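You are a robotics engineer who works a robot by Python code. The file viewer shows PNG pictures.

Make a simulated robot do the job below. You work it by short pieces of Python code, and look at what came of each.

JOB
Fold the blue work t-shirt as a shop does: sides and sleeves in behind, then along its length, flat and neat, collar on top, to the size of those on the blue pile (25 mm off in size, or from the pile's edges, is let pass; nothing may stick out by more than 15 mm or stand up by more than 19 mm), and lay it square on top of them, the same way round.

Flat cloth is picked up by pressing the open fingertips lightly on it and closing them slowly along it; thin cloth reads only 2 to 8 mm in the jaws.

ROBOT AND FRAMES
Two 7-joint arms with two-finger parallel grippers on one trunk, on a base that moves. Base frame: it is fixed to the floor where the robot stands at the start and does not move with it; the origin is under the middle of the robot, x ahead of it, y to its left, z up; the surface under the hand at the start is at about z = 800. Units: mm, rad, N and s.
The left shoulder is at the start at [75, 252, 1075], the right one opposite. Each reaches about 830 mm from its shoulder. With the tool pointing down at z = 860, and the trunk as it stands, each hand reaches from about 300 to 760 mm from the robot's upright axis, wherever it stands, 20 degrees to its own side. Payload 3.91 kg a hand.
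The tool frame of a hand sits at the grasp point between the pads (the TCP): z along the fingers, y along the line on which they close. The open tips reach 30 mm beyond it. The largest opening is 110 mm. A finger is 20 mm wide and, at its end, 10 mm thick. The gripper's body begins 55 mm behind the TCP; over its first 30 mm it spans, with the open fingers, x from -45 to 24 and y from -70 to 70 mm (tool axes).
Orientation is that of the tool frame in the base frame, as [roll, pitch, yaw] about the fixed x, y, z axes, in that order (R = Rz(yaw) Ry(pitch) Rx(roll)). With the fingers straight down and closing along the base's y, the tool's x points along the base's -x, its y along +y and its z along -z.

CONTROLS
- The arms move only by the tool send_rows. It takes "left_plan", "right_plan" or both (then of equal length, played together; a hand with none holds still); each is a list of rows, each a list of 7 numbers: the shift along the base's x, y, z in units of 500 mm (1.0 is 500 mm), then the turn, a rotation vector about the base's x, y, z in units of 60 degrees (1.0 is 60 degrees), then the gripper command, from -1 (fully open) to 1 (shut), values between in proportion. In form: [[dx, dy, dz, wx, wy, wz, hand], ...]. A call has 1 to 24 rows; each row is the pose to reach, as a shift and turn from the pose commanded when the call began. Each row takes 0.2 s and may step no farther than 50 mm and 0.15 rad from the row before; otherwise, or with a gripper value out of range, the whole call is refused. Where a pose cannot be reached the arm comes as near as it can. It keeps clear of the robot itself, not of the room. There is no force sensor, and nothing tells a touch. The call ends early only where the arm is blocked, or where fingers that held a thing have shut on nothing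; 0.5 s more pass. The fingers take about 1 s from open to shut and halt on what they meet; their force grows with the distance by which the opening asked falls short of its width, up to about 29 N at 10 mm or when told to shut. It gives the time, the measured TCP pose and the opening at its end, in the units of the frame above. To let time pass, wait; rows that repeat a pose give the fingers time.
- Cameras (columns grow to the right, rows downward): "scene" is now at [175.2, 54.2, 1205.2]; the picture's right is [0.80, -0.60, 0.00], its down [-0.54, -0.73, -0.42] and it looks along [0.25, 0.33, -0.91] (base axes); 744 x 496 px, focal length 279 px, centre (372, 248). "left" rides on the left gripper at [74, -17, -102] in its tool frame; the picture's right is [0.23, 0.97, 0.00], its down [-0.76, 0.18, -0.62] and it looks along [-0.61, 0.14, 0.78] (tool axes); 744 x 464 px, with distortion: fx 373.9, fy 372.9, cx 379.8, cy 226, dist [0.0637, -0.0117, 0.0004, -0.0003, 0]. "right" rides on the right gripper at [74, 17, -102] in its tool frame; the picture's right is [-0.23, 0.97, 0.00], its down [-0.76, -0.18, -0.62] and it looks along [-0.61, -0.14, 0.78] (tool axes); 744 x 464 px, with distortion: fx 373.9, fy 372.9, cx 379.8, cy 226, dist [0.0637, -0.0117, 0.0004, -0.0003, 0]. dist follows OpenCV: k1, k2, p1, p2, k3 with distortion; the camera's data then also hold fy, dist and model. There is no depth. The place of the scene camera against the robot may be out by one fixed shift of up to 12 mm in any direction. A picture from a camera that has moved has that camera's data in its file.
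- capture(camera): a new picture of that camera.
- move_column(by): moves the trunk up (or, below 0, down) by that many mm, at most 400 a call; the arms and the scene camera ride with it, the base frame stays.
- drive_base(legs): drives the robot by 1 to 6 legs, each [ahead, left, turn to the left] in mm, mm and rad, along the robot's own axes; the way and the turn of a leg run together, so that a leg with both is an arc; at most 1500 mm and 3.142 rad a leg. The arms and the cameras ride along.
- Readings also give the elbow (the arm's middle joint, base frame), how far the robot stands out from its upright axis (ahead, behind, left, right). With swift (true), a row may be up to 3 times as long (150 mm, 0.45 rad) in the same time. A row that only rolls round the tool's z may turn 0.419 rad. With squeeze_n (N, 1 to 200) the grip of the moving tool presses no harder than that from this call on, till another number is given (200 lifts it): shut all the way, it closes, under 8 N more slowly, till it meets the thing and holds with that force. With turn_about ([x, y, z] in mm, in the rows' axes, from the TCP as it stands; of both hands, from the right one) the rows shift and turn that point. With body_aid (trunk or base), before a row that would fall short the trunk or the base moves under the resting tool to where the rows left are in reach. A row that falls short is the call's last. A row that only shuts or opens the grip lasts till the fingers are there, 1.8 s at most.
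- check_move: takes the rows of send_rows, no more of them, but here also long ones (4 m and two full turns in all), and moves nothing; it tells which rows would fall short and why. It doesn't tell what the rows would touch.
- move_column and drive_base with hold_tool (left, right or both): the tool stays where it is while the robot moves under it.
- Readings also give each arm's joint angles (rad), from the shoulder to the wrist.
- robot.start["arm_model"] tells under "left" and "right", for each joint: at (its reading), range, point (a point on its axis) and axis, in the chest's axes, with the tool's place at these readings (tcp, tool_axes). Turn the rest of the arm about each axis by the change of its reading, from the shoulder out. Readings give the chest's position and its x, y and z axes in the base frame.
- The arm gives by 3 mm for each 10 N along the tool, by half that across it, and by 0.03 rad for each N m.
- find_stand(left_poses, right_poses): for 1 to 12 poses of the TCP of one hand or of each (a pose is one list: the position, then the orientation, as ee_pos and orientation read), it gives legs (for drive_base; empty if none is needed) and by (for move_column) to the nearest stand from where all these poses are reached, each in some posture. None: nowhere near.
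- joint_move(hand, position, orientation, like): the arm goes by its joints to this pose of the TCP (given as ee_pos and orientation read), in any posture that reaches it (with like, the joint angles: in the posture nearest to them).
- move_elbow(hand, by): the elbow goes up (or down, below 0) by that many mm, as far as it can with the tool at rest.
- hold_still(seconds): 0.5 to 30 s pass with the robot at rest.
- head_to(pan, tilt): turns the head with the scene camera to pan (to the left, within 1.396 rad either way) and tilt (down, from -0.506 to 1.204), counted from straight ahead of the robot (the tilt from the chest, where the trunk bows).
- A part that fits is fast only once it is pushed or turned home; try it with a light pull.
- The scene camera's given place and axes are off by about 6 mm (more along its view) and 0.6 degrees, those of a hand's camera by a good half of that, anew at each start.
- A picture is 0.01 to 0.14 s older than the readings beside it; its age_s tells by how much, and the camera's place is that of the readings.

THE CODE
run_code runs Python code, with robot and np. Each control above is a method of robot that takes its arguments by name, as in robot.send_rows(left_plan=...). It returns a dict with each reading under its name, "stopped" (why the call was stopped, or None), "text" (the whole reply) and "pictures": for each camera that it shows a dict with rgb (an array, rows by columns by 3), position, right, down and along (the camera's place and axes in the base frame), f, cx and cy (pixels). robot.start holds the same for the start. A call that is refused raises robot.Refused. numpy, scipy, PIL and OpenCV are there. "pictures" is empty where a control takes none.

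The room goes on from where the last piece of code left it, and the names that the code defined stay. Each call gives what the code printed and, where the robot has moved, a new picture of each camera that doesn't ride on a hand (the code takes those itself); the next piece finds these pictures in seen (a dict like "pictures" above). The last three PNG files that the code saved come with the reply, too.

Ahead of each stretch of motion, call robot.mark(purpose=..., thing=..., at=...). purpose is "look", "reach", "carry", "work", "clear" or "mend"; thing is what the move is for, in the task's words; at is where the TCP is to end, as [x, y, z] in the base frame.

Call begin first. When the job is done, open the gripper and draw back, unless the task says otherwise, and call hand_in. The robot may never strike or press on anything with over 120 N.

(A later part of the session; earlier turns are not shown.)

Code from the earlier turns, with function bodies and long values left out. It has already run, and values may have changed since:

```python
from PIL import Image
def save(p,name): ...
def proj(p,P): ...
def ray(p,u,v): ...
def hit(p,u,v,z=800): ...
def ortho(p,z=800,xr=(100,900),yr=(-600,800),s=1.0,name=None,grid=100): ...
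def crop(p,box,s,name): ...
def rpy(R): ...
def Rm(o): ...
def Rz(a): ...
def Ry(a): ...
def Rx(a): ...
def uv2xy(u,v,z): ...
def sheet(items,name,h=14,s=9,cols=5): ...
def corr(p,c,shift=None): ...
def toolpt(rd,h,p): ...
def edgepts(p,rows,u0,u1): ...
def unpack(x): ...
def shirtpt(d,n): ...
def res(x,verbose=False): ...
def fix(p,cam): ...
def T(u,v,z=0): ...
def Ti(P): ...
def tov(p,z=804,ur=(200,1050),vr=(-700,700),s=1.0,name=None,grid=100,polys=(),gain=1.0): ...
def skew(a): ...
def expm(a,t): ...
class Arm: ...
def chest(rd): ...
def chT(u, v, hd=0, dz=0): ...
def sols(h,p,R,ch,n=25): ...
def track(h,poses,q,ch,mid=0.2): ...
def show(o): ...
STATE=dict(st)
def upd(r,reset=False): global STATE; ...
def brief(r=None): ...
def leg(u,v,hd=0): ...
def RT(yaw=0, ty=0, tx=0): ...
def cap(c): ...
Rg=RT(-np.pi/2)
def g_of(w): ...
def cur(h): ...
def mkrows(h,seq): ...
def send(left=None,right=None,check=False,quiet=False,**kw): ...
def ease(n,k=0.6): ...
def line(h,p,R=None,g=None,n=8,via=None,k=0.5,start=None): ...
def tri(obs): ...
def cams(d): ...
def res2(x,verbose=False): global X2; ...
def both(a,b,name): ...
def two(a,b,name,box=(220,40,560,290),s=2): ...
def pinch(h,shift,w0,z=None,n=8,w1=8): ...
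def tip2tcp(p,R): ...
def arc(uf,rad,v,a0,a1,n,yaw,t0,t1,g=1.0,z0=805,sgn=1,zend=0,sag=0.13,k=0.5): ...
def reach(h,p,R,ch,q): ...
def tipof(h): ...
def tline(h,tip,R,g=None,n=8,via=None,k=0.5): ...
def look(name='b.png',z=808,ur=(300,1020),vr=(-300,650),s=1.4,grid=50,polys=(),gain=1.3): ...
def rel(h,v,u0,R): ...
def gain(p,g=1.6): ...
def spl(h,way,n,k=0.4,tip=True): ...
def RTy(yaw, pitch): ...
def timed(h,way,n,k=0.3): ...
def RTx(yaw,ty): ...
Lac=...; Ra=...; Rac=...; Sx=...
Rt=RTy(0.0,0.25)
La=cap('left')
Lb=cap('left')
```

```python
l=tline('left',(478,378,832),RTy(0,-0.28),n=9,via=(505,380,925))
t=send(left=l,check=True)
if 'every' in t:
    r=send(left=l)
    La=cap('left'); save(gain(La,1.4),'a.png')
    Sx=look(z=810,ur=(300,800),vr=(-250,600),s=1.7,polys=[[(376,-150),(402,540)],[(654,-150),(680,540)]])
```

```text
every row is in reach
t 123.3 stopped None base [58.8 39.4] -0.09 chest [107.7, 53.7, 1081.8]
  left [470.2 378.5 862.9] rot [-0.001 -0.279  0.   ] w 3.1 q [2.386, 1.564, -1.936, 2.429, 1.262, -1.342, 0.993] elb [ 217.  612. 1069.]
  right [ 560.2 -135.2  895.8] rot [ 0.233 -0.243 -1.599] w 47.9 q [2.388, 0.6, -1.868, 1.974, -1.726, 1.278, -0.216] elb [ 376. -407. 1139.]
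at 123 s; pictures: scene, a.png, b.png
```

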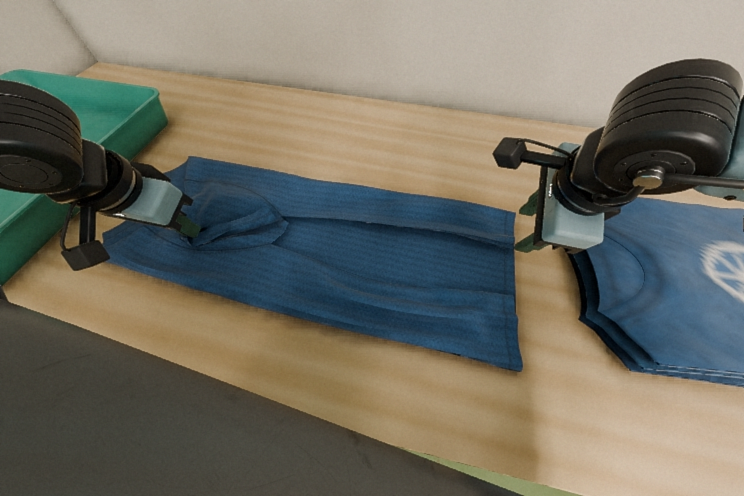

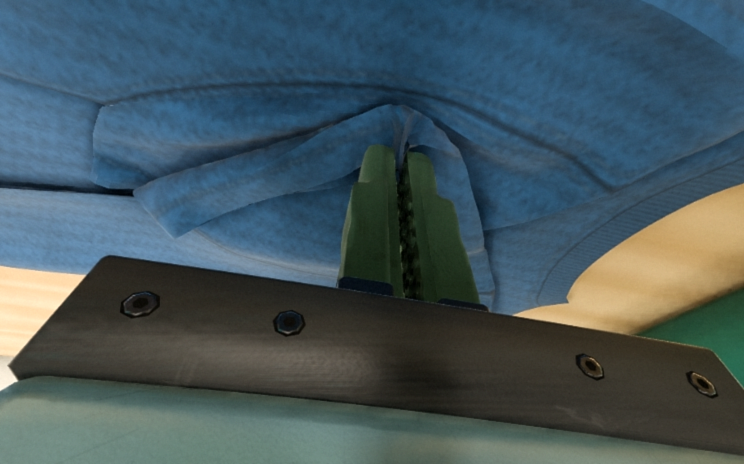

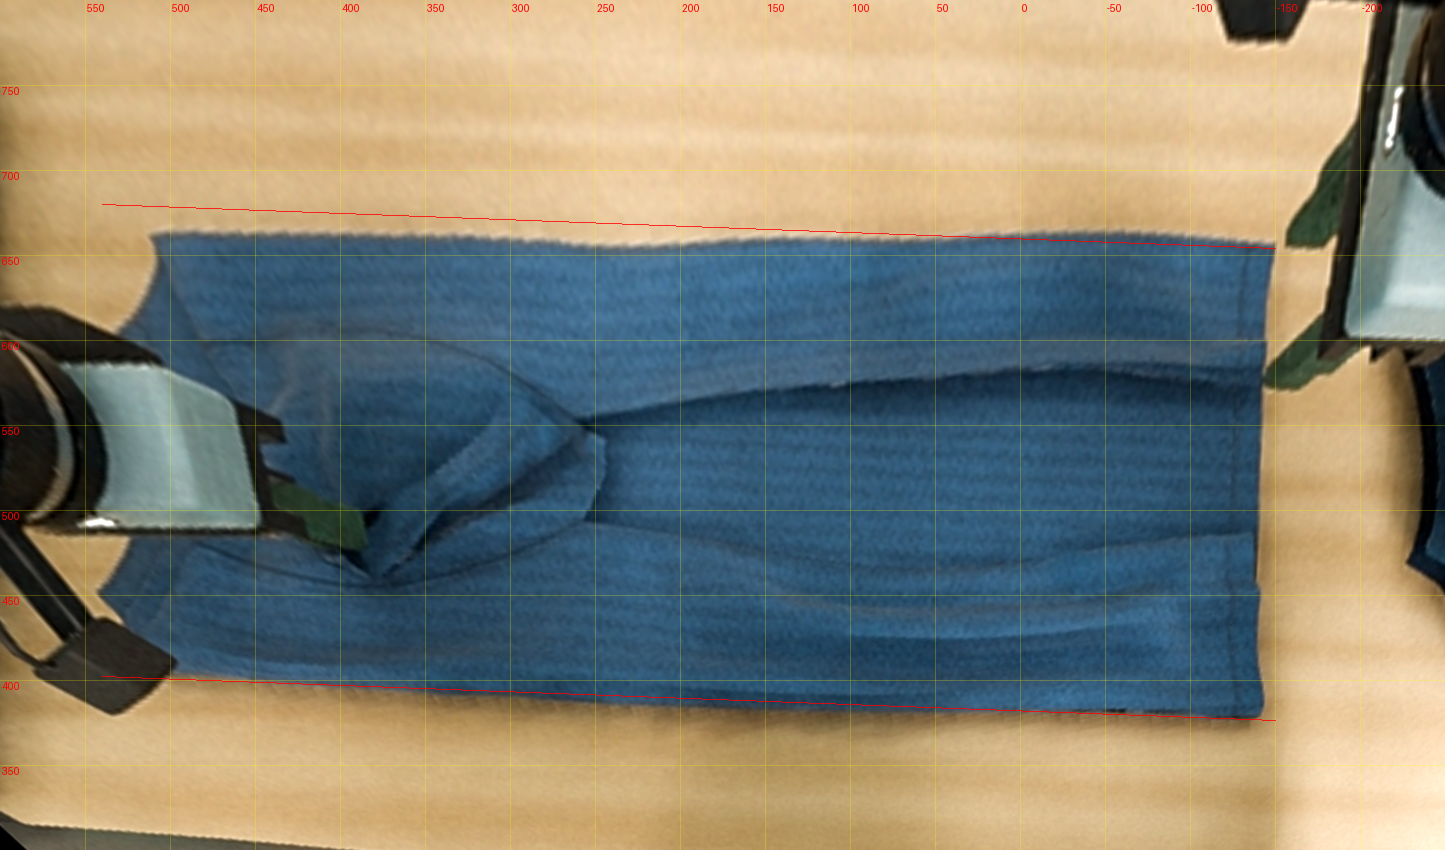

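```python
ch=chT(55,-200,-0.09)
qL_=np.array(STATE['left_joint angles']); qR_=np.array(STATE['right_joint angles'])
def tp(tip,R): return (tip2tcp(tip,R),R)
show(track('left',[tp((478,378,832),RTy(0,-0.28)),tp((560,376,900),RTy(0,-1.0)),tp((670,372,985),RTy(0,-1.4)),tp((590,376,915),RTy(0,-1.3)),tp((500,378,845),RTy(0,-1.0))],qL_,ch))
print('hem grasps')
for yaw in(np.pi/2,-np.pi/2):
    Rs=Rx(0.7)@RT(yaw)
    show(track('left',[tp((550,200,900),RT(0)),tp((600,0,900),Rx(0.35)@RT(yaw/2)),tp((635,-135,808),Rs),tp((635,-260,1010),Rx(0.2)@RT(yaw))],qL_,ch))
show(track('right',[tp((395,-130,808),Rx(0.7)@Rg),tp((395,-260,1010),Rx(0.2)@Rg)],qR_,ch))
```

```text
[ 2.15  1.87 -1.69  1.87  1.51 -1.21  0.1 ] 0.0 0.0 elbow [ 110.  376. 1069.]
    [ 2.1   1.99 -1.73  1.97  1.34 -0.41  0.19] 0.0 0.0 elbow [  71.  369. 1073.]
    [ 2.43  1.77 -1.98  1.78  0.54 -0.14  0.97] 0.0 0.0 elbow [ 146.  378. 1052.]
    [ 2.29  1.97 -1.99  1.93  0.46 -0.09  0.97] 0.0 0.0 elbow [  78.  369. 1045.]
    [ 1.72  2.08 -1.73  2.03  0.59 -0.05  0.95] 0.0 0.0 elbow [  51.  360. 1124.]
hem grasps
    [ 2.28  1.34 -1.63  1.86  1.64 -1.66  0.61] 0.0 0.0 elbow [ 282.  351. 1091.]
    [ 2.32  0.63 -1.75  1.7   1.57 -1.81  1.91] 0.0 0.0 elbow [ 445.  191. 1126.]
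    [ 2.12 -0.04 -1.94  1.    1.47 -1.89  2.67] 0.0 0.0 elbow [ 476.  -28. 1064.]
    [ 2.43 -0.15 -1.64  0.77  1.76 -1.88  2.56] 0.0 0.0 elbow [ 451.  -62. 1173.]
    [ 2.28  1.34 -1.63  1.86  1.64 -1.66  0.61] 0.0 0.0 elbow [ 282.  351. 1091.]
    [ 2.33  0.63 -1.77  1.7   1.58 -1.8   0.34] 0.0 0.0 elbow [ 445.  191. 1130.]
    [ 2.14 -0.05 -1.97  1.    1.5  -1.87 -0.47] 0.0 0.0 elbow [ 475.  -29. 1069.]
    [ 2.43 -0.15 -1.64  0.77  1.76 -1.88 -0.58] 0.0 0.0 elbow [ 451.  -61. 1173.]
    [ 1.9   0.37 -1.69  2.15 -1.97  0.82  0.18] 0.0 0.0 elbow [ 406. -579. 1001.]
    [ 2.43  0.47 -1.38  2.14 -1.16  1.49  0.06] 0.0 0.0 elbow [ 385. -608. 1177.]
at 123 s; pictures: none, as the robot has not moved
```

```python
r=robot.drive_base(legs=[leg(58,-185,-0.09)],hold_tool='both'); upd(r,True); brief()
r=robot.head_to(pan=0.62,tilt=1.0); upd(r)
Sx=look(z=810,ur=(300,800),vr=(-250,600),s=1.7,polys=[[(376,-150),(402,540)],[(654,-150),(680,540)]])
```

```text
t 128.4 stopped None base [  52.5 -189.5] -0.089 chest [144.9, -171.0, 1081.0]
  left [468.6 375.4 863.4] rot [-0.004 -0.28  -0.001] w 3.1 q [2.443, 1.906, -1.868, 1.929, 1.443, -1.332, 0.129] elb [ 107.  386. 1036.]
  right [ 558.8 -138.7  896.1] rot [ 0.231 -0.245 -1.599] w 47.9 q [2.327, -0.038, -1.768, 1.539, -1.669, 1.363, -0.017] elb [ 436. -433. 1131.]
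at 130 s; pictures: scene, b.png
```

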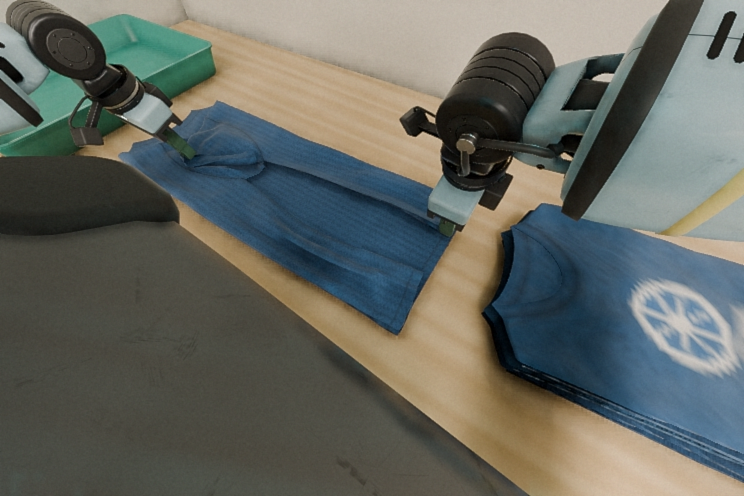

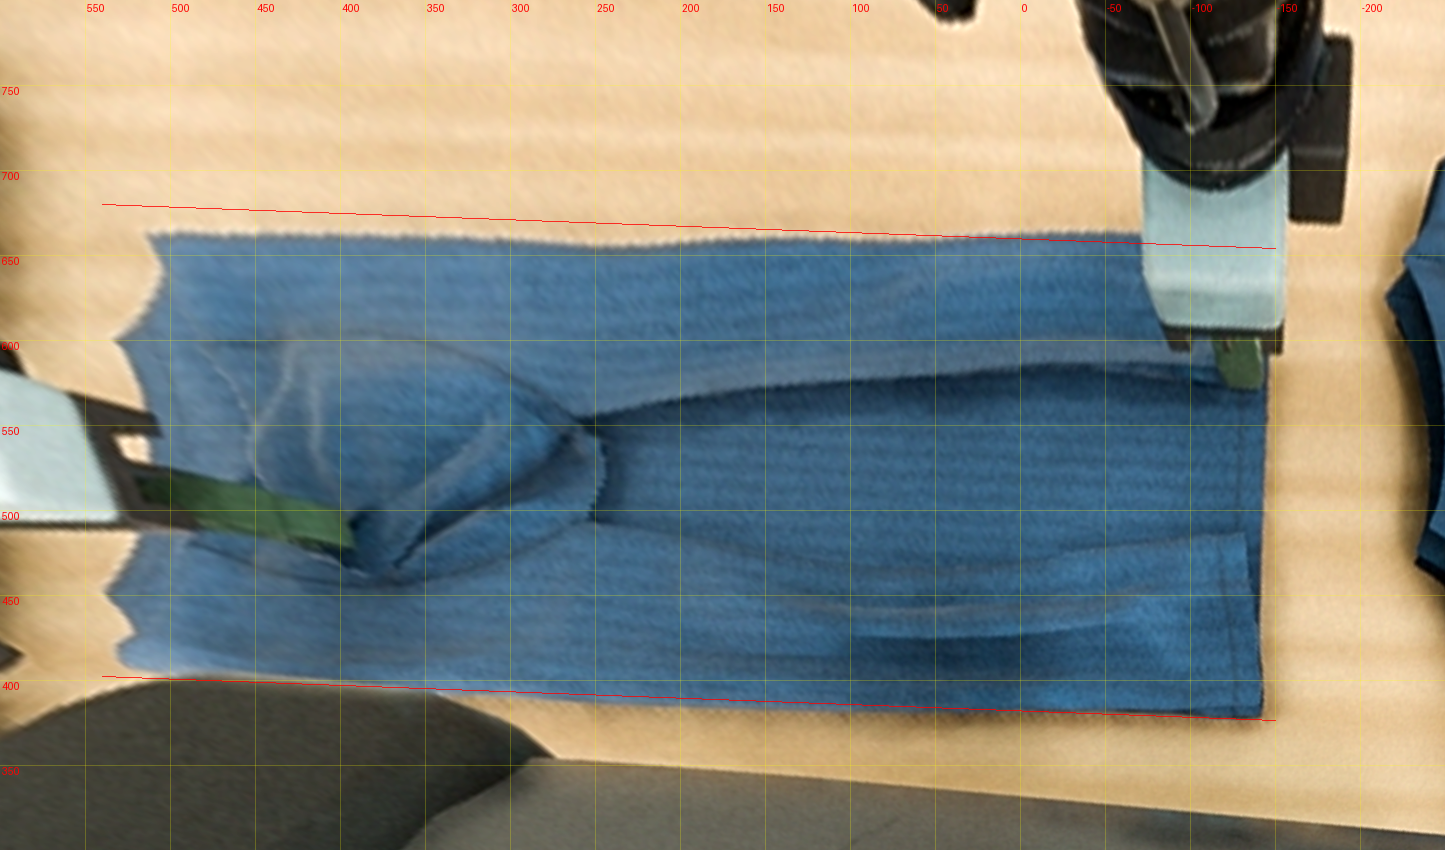

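```python
l=tline('left',(484,376,862),RTy(0,-1.2),n=9,via=(492,376,858))
t=send(left=l,check=True)
if 'every' in t:
    r=send(left=l)
    La=cap('left'); save(gain(La,1.4),'a.png')
    Sx=look(z=815,ur=(350,720),vr=(150,600),s=2.5,polys=[[(376,-150),(402,540)],[(654,-150),(680,540)]])
```

```text
every row is in reach
t 131.8 stopped None base [  52.5 -189.4] -0.089 chest [144.9, -170.8, 1081.4]
  left [456.  376.8 872.6] rot [-0.005 -1.203  0.001] w 3.1 q [2.475, 2.361, -2.094, 2.11, 1.496, -0.283, -0.291] elb [-23. 326. 981.]
  right [ 558.9 -138.5  896. ] rot [ 0.233 -0.246 -1.599] w 47.9 q [2.325, -0.038, -1.77, 1.541, -1.67, 1.361, -0.017] elb [ 436. -433. 1131.]
at 132 s; pictures: scene, a.png, b.png
```

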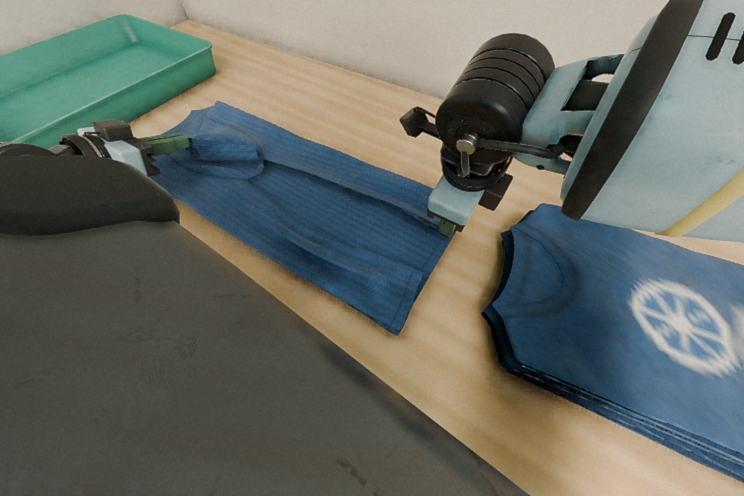

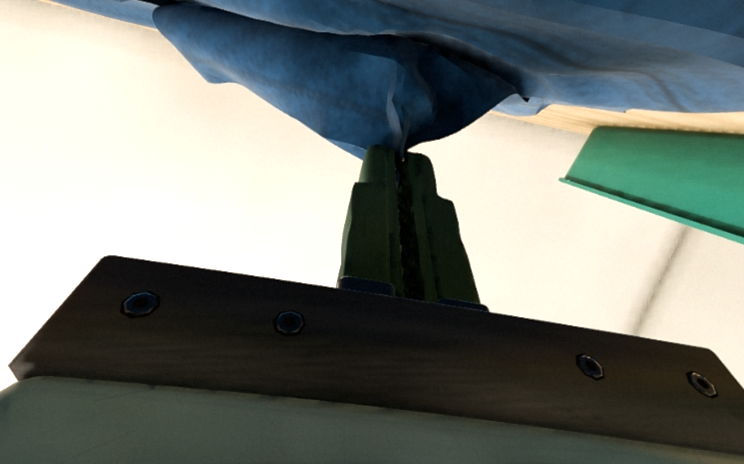

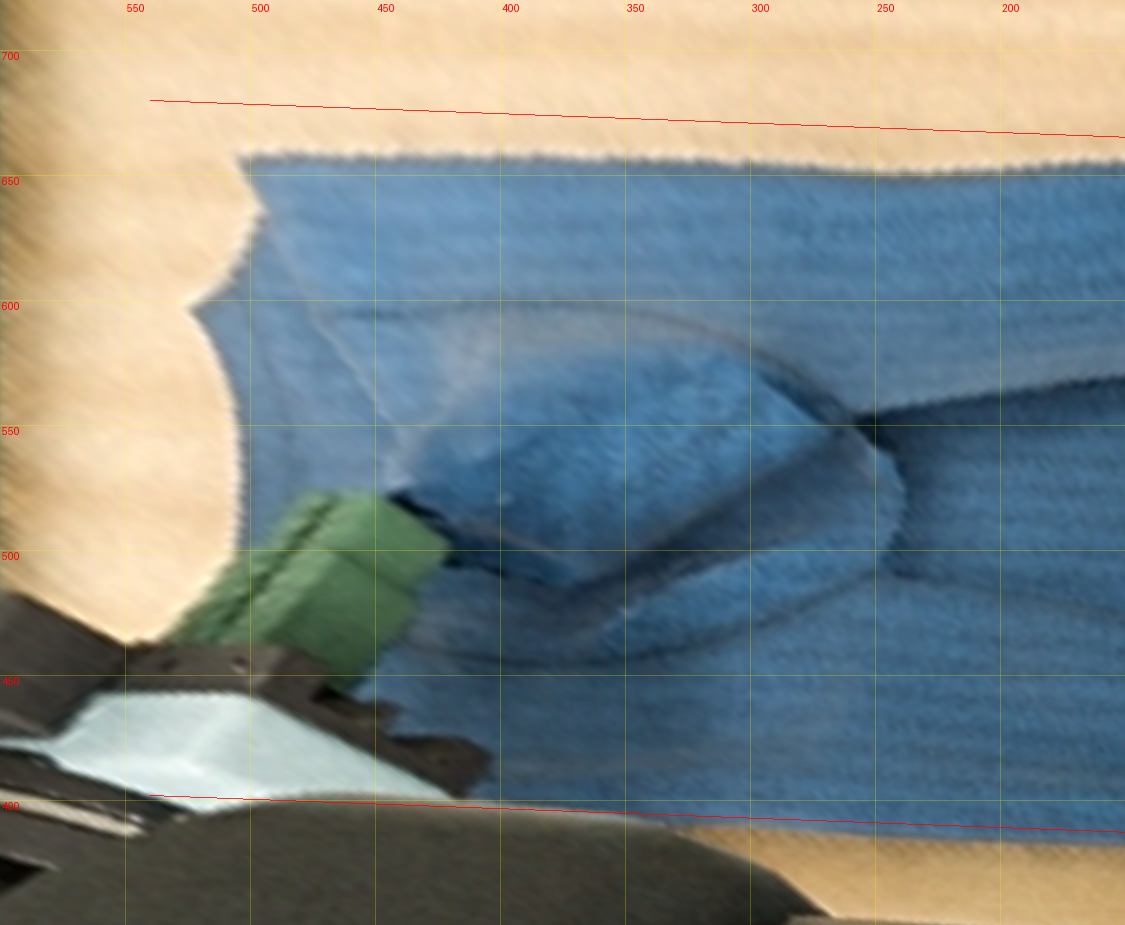

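```python
l=tline('left',(455,372,846),RTy(0,-1.1),n=5,via=(465,374,862))
t=send(left=l,check=True)
if 'every' in t:
    r=send(left=l)
    La=cap('left'); Image.fromarray(gain(La,1.8)['rgb'][::-1,::-1]).save('a.png')
    Sx=look(z=815,ur=(350,720),vr=(150,600),s=2.5,polys=[[(376,-150),(402,540)],[(654,-150),(680,540)]])
```

```text
every row is in reach
t 133.5 stopped None base [  52.5 -189.4] -0.089 chest [144.8, -170.7, 1081.6]
  left [428.5 372.3 859.4] rot [-0.002 -1.1   -0.004] w 3.1 q [2.332, 2.381, -2.046, 2.155, 1.487, -0.293, -0.253] elb [ -38.  324. 1012.]
  right [ 559.  -138.5  895.9] rot [ 0.233 -0.246 -1.599] w 47.9 q [2.323, -0.038, -1.77, 1.541, -1.67, 1.361, -0.017] elb [ 436. -433. 1131.]
at 134 s; pictures: scene, a.png, b.png
```

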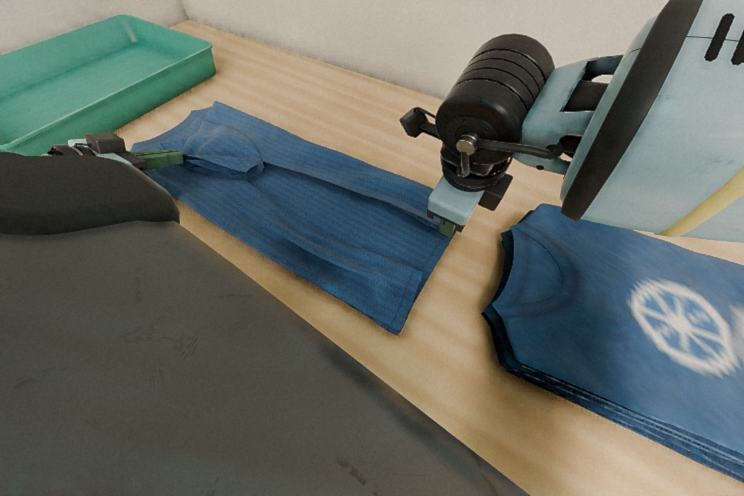

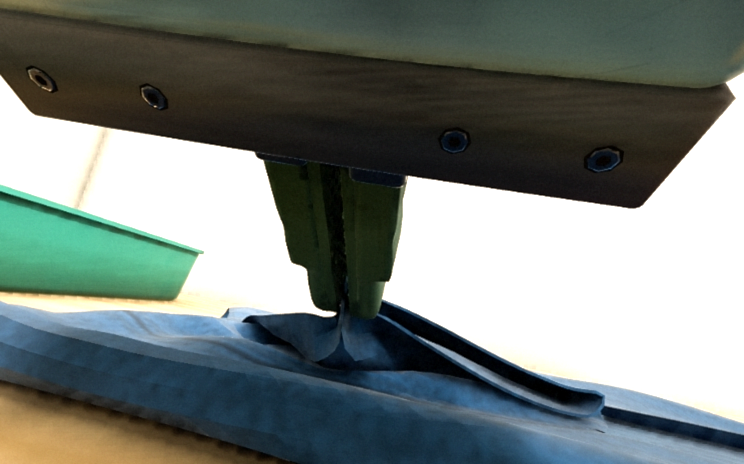

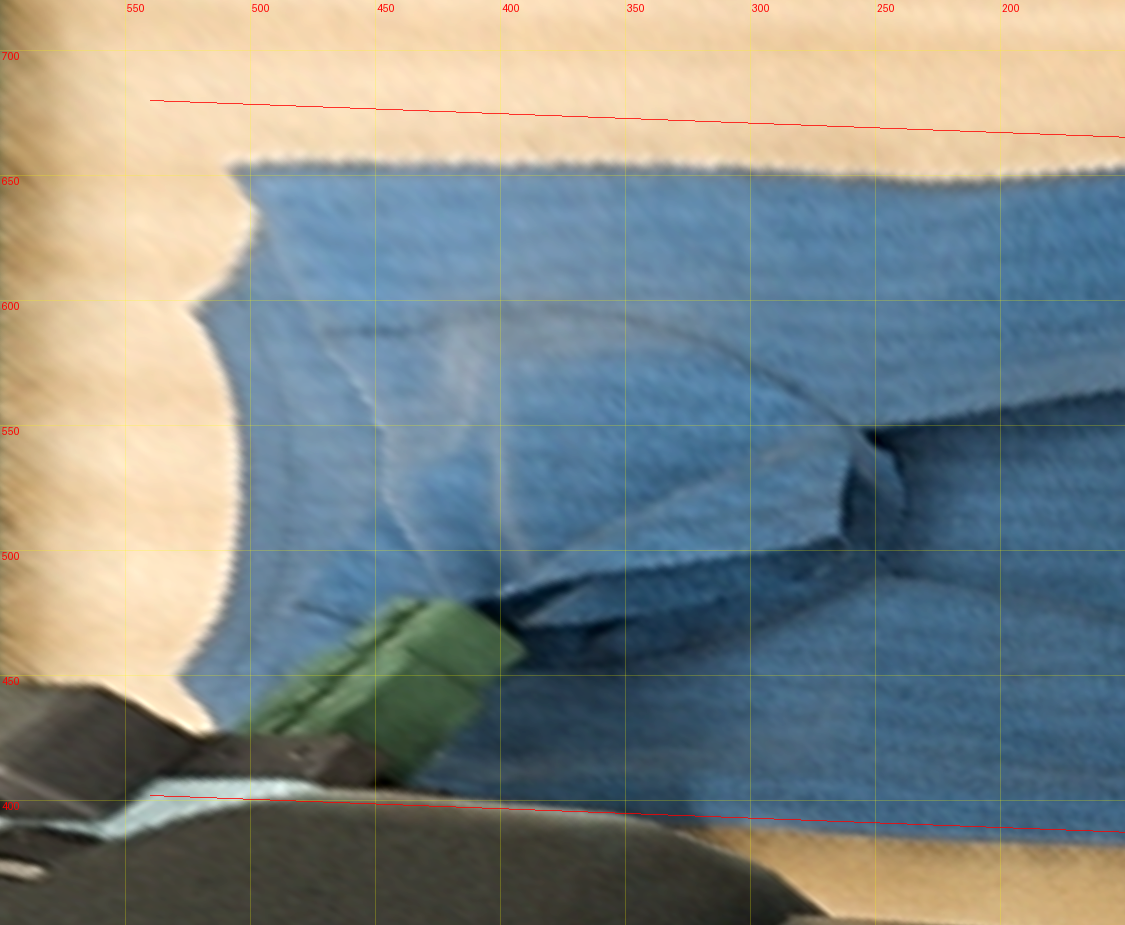

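```python
Rk=RTy(0,-1.12)
l=timed('left',[(0.3,(520,373,893),Rk),(0.6,(600,374,968),Rk),(0.85,(655,374,1008),Rk),(1,(680,374,1005),Rk)],11)
t=send(left=l,check=True)
if 'every' in t:
    r=send(left=l)
    La=cap('left'); Image.fromarray(gain(La,1.6)['rgb'][::-1,::-1]).save('a.png')
    Sx=fix(cap('scene'),'scene'); crop(gain(Sx,1.3),(100,0,400,230),4,'b.png')
```

```text
every row is in reach
t 136.2 stopped None base [  52.5 -189.4] -0.089 chest [144.9, -170.7, 1081.2]
  left [ 653.7  373.7 1017.8] rot [-0.003 -1.124 -0.002] w 3.1 q [2.485, 1.689, -1.803, 1.744, 1.318, -0.593, 0.258] elb [ 177.  389. 1061.]
  right [ 558.9 -138.4  896. ] rot [ 0.233 -0.246 -1.599] w 47.9 q [2.325, -0.038, -1.77, 1.541, -1.67, 1.361, -0.017] elb [ 436. -433. 1131.]
at 137 s; pictures: scene, a.png, b.png
```

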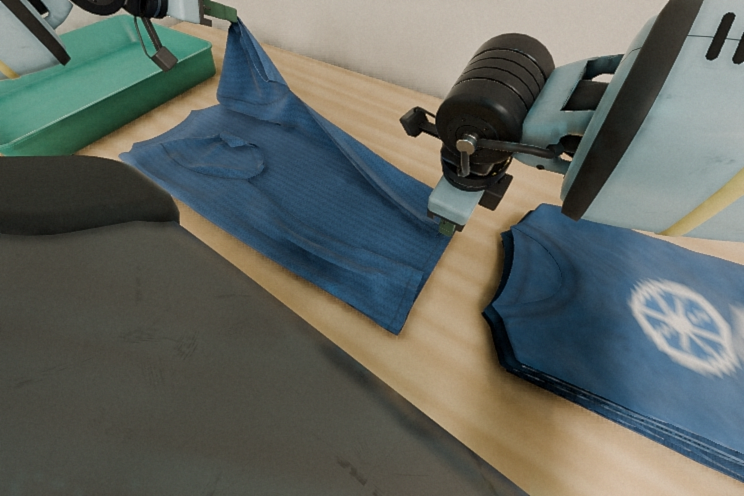

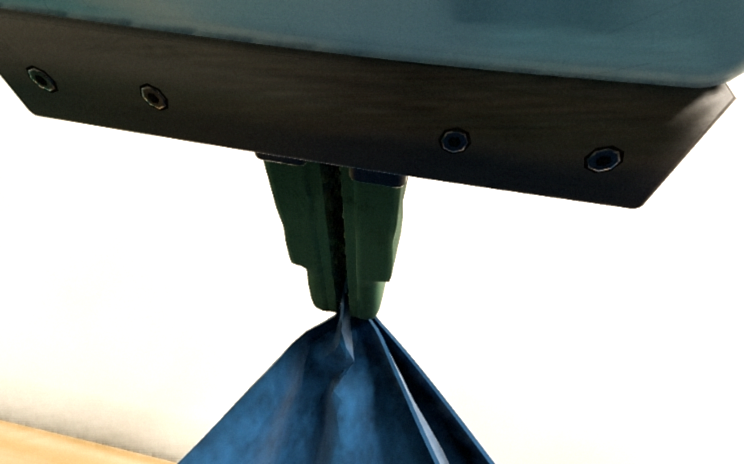

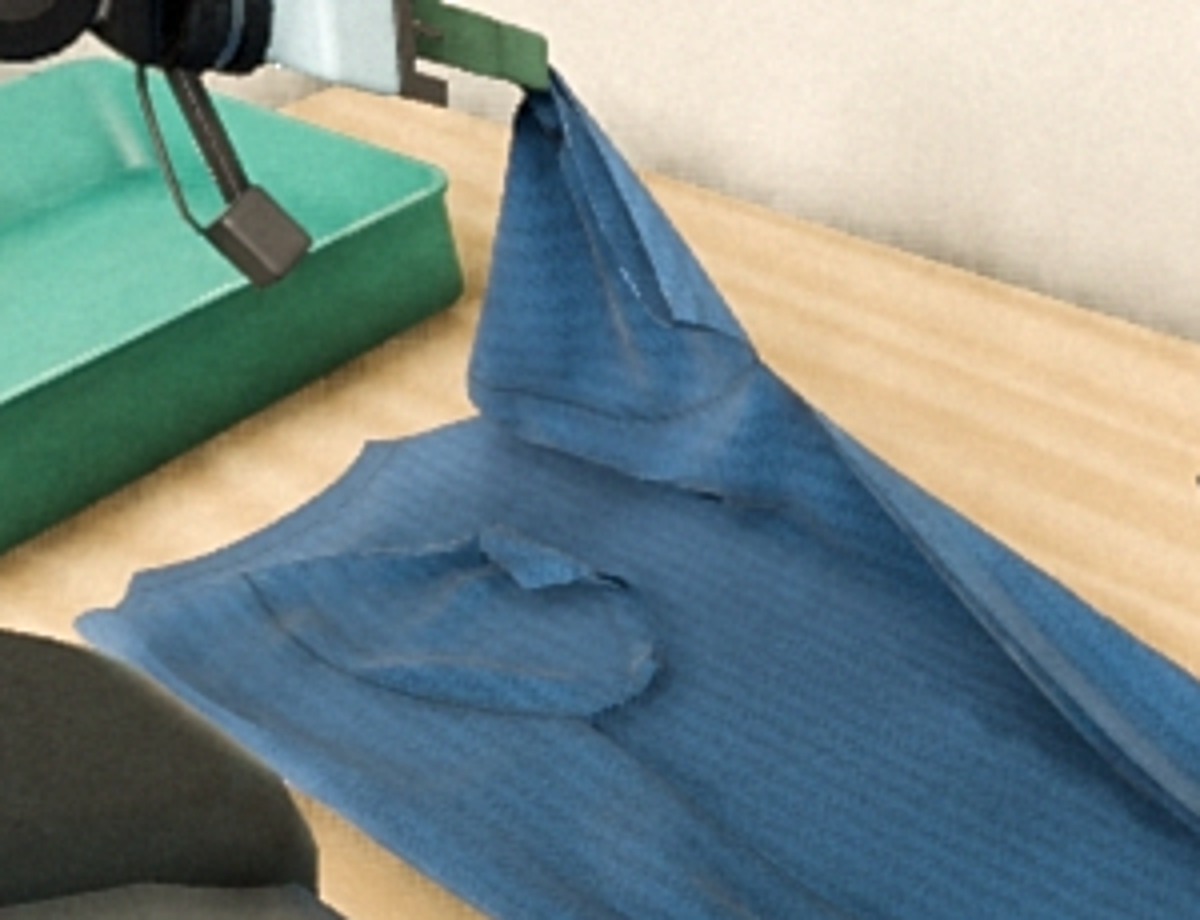

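```python
for c in[(480,415),(530,442),(600,470),(700,495),(780,505)]:
    print(c,[Ti(hit(Sx,100+c[0]/4,c[1]/4,z)).round(0) for z in(806,820)])
for c,v in[((470,385),480),((760,362),258),((675,322),None)]:
    print(c,[Ti(hit(Sx,100+c[0]/4,c[1]/4,z)).round(0) for z in(820,840,860,880,900)])
for c in[(860,430),(1000,535),(1150,645)]: print('far',[Ti(hit(Sx,100+c[0]/4,c[1]/4,z)).round(0) for z in(810,825,840)])
```

```text
(480, 415) [array([659., 501., 806.]), array([645., 477., 820.])]
(530, 442) [array([654., 453., 806.]), array([640., 431., 820.])]
(600, 470) [array([655., 397., 806.]), array([641., 377., 820.])]
(700, 495) [array([667., 331., 806.]), array([652., 313., 820.])]
(780, 505) [array([683., 285., 806.]), array([668., 269., 820.])]
(470, 385) [array([665., 507., 820.]), array([644., 472., 840.]), array([623., 437., 860.]), array([602., 401., 880.]), array([581., 366., 900.])]
(760, 362) [array([779., 374., 820.]), array([752., 346., 840.]), array([725., 317., 860.]), array([698., 289., 880.]), array([671., 261., 900.])]
(675, 322) [array([787., 452., 820.]), array([760., 420., 840.]), array([732., 387., 860.]), array([705., 355., 880.]), array([677., 322., 900.])]
far [array([764., 287., 810.]), array([745., 270., 825.]), array([726., 252., 840.])]
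far [array([722., 158., 810.]), array([704., 146., 825.]), array([687., 133., 840.])]
far [array([685.,  42., 810.]), array([669.,  34., 825.]), array([653.,  26., 840.])]
at 137 s; pictures: none, as the robot has not moved
```

```python
l=timed('left',[(0.18,(692,374,1024),Rk),(0.3,(672,374,1022),Rk),(0.55,(600,374,953),RTy(0,-0.95)),(0.8,(535,373,890),RTy(0,-0.9)),(1,(486,372,850),RTy(0,-0.9))],16)
t=send(left=l,check=True)
if 'every' in t:
    r=send(left=l)
    La=cap('left'); Image.fromarray(gain(La,1.6)['rgb'][::-1,::-1]).save('a.png')
    Sx=look(z=810,ur=(300,800),vr=(-250,600),s=1.7,polys=[[(376,-150),(402,540)],[(654,-150),(680,540)]])
```

```text
every row is in reach
t 140.4 stopped None base [  52.5 -189.4] -0.089 chest [144.6, -170.7, 1081.6]
  left [462.4 372.  868.3] rot [ 0.    -0.902  0.003] w 3.1 q [2.412, 2.238, -1.969, 2.129, 1.299, -0.621, 0.044] elb [   7.  350. 1008.]
  right [ 558.8 -138.5  896. ] rot [ 0.233 -0.246 -1.599] w 47.9 q [2.323, -0.038, -1.77, 1.541, -1.67, 1.361, -0.017] elb [ 436. -433. 1131.]
at 141 s; pictures: scene, a.png, b.png
```

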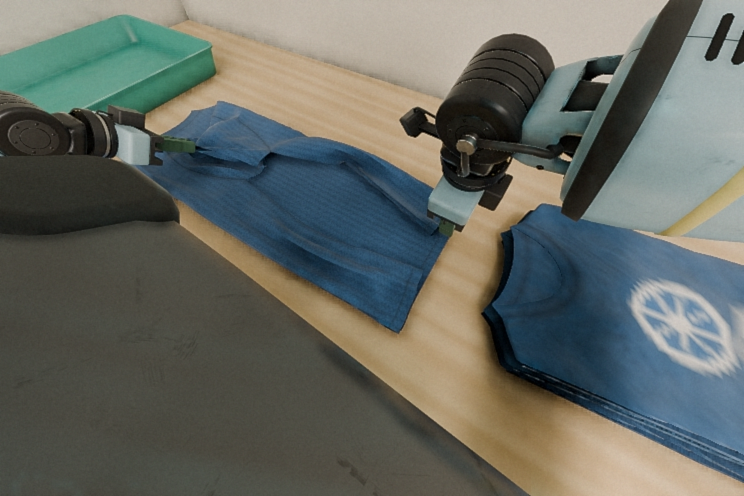

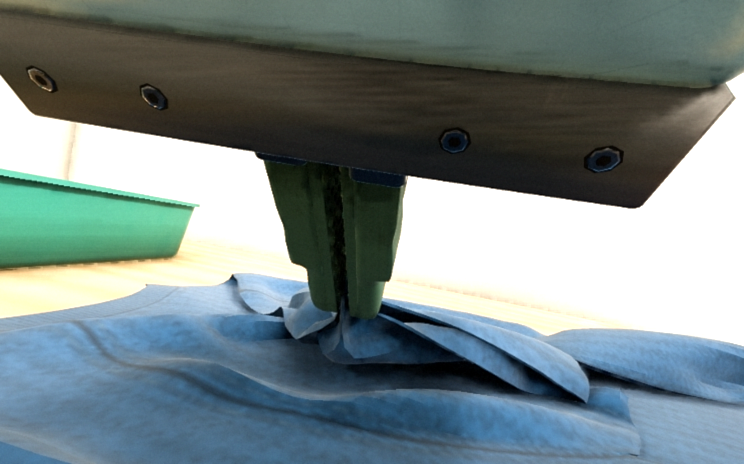

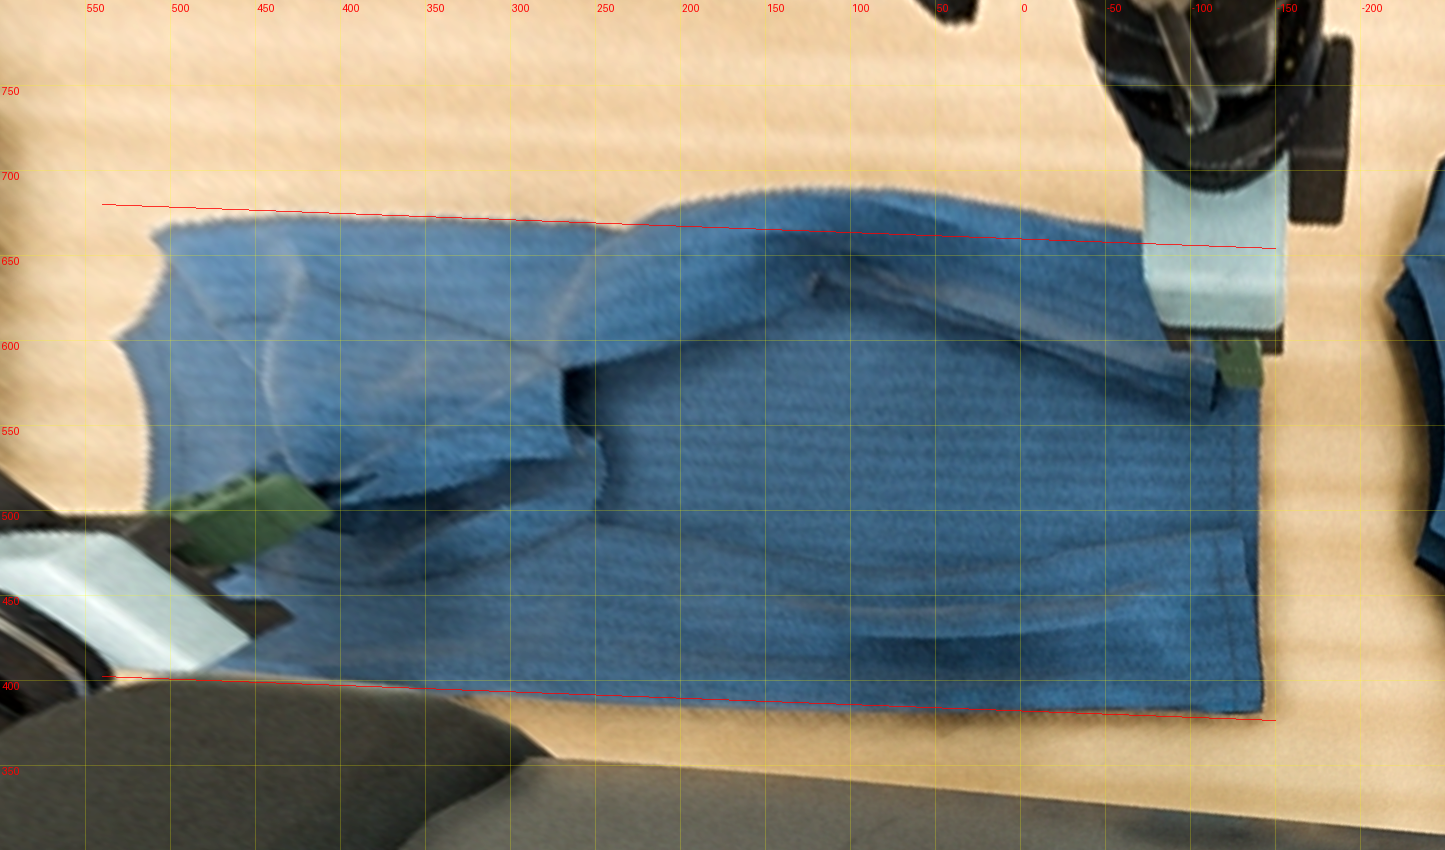

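```python
Ra=cap('right'); Rac=fix(Ra,'right'); save(gain(Ra,1.5),'a.png'); crop(gain(Sx,1.4),(250,120,470,260),5,'b.png')
tov(Rac,z=815,ur=(500,700),vr=(-180,-20),s=5,grid=10,name='c.png',gain=1.6)
```

```text
at 141 s; pictures: a.png, b.png, c.png
```

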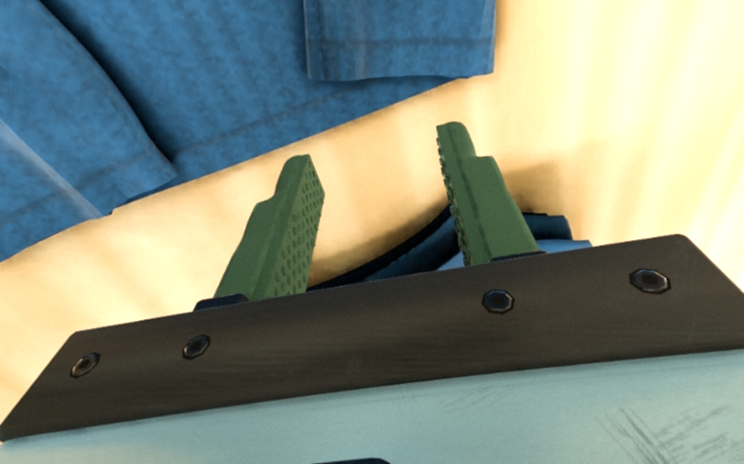

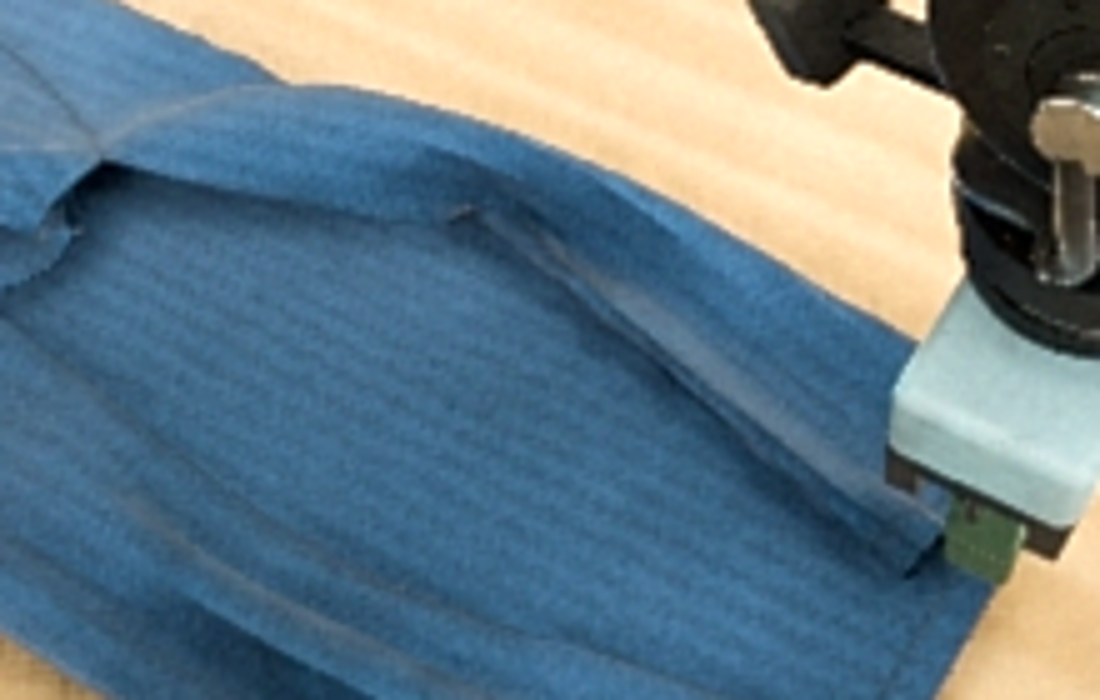

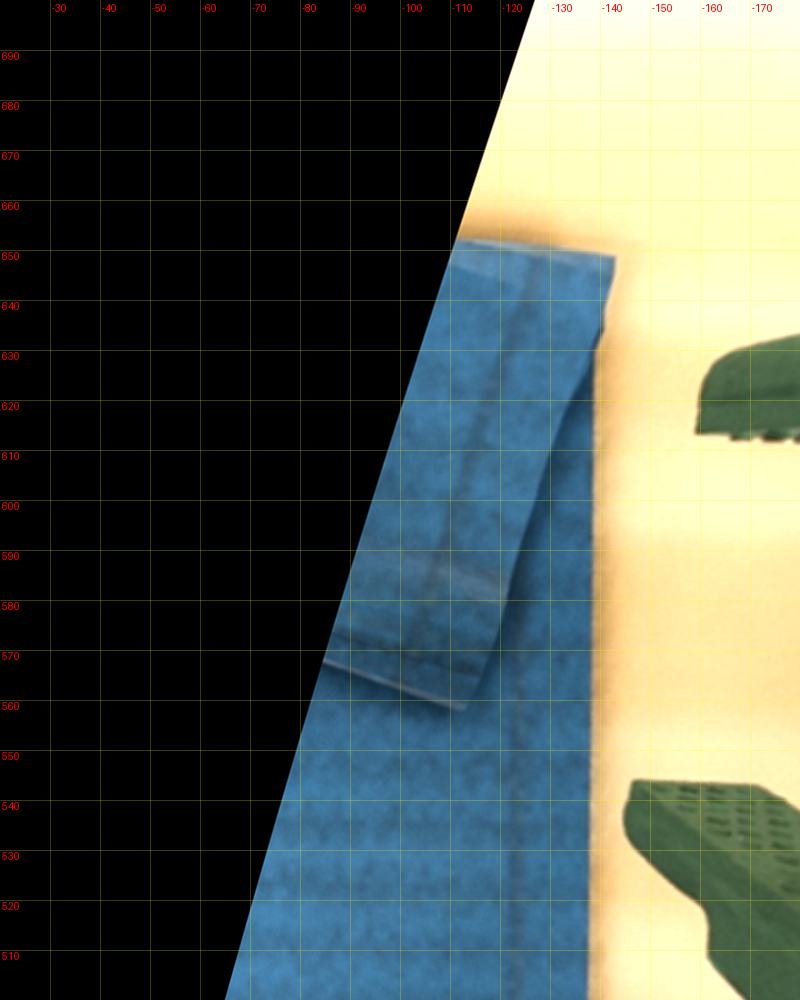

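```python
print(tri([(Rac,307.5,79),(Sx,250+907/5-.5,120+577/5-.5)]))
robot.mark(purpose="mend",thing="bulge in the far flap of the blue t-shirt",at=list(T(563,-134,842)))
Rq=RT(-2.66)
rr=tline('right',(570,-106,809),Rq,g_of(40),n=10,via=(568,-108,865),k=0.3)
t=send(right=rr,check=True)
if 'every' in t:
    r=send(right=rr); Ra=cap('right'); crop(gain(Ra,1.5),(220,20,580,290),3,'a.png')
```

```text
(array([ 557.5, -113.3,  812.6]), [array([-0.6, -0.6]), array([ 0.2, -0. ])])
every row is in reach
t 143.4 stopped None base [  52.5 -189.4] -0.089 chest [144.6, -170.6, 1081.6]
  left [462.4 372.2 868.6] rot [ 0.    -0.901  0.003] w 3.1 q [2.412, 2.236, -1.967, 2.129, 1.299, -0.623, 0.044] elb [   7.  350. 1008.]
  right [ 569.7 -105.8  838.8] rot [-0.007  0.    -2.66 ] w 38.8 q [2.135, -0.199, -1.733, 1.108, -1.484, 1.431, 0.728] elb [ 436. -380. 1070.]
at 143 s; pictures: scene, a.png
```

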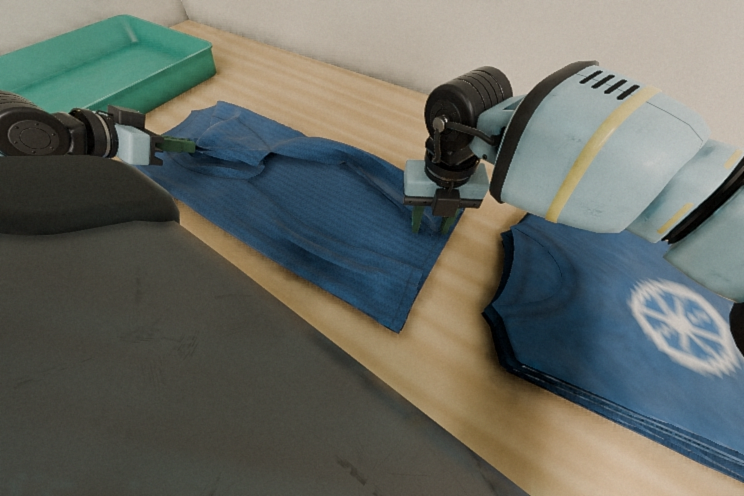

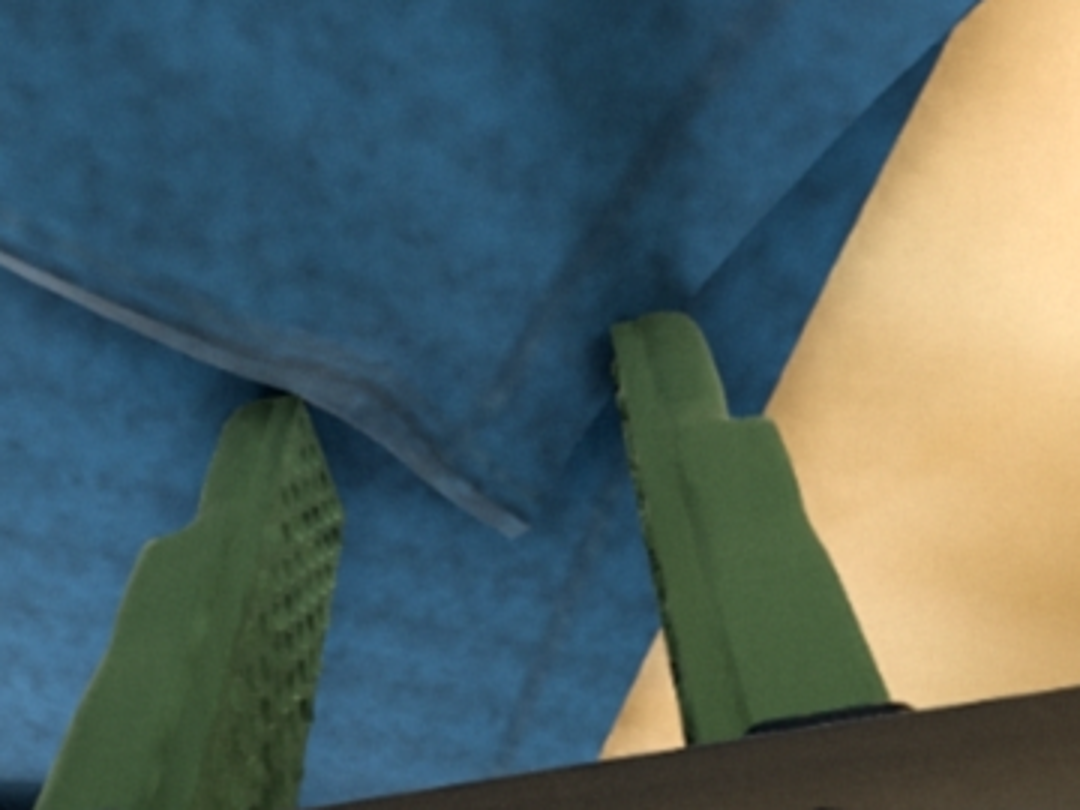

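```python
r=send(right=pinch('right',(2.5,1.2),39,n=5))
if r['right_grip_width']>0.8:
    rr=timed('right',[(0.45,(570,-122,840),RT(-2.55)),(0.8,(563,-137,835),RT(-2.45)),(1,(562,-138,822),RT(-2.45))],9)
    r=send(right=rr)
Ra=cap('right'); save(gain(Ra,1.5),'a.png')
Sx=look(z=810,ur=(300,800),vr=(-250,600),s=1.7,polys=[[(376,-150),(402,540)],[(650,-150),(676,540)]])
```

```text
t 160.2 stopped None base [  52.5 -189.4] -0.089 chest [144.7, -170.7, 1081.6]
  left [462.4 372.1 868.6] rot [ 0.    -0.901  0.003] w 3.1 q [2.412, 2.236, -1.967, 2.129, 1.299, -0.623, 0.044] elb [   7.  350. 1008.]
  right [ 572.4 -105.   838.7] rot [-0.003  0.001 -2.66 ] w 2.8 q [2.135, -0.204, -1.731, 1.096, -1.485, 1.429, 0.721] elb [ 435. -379. 1069.]
t 162.5 stopped None base [  52.5 -189.4] -0.089 chest [144.7, -170.7, 1081.5]
  left [462.5 372.2 868.6] rot [ 0.    -0.901  0.003] w 3.1 q [2.412, 2.236, -1.967, 2.129, 1.299, -0.623, 0.044] elb [   7.  350. 1008.]
  right [ 562.4 -137.7  851.2] rot [-0.001  0.002 -2.454] w 2.8 q [2.161, -0.08, -1.716, 1.278, -1.491, 1.44, 0.571] elb [ 441. -419. 1079.]
at 163 s; pictures: scene, a.png, b.png
```

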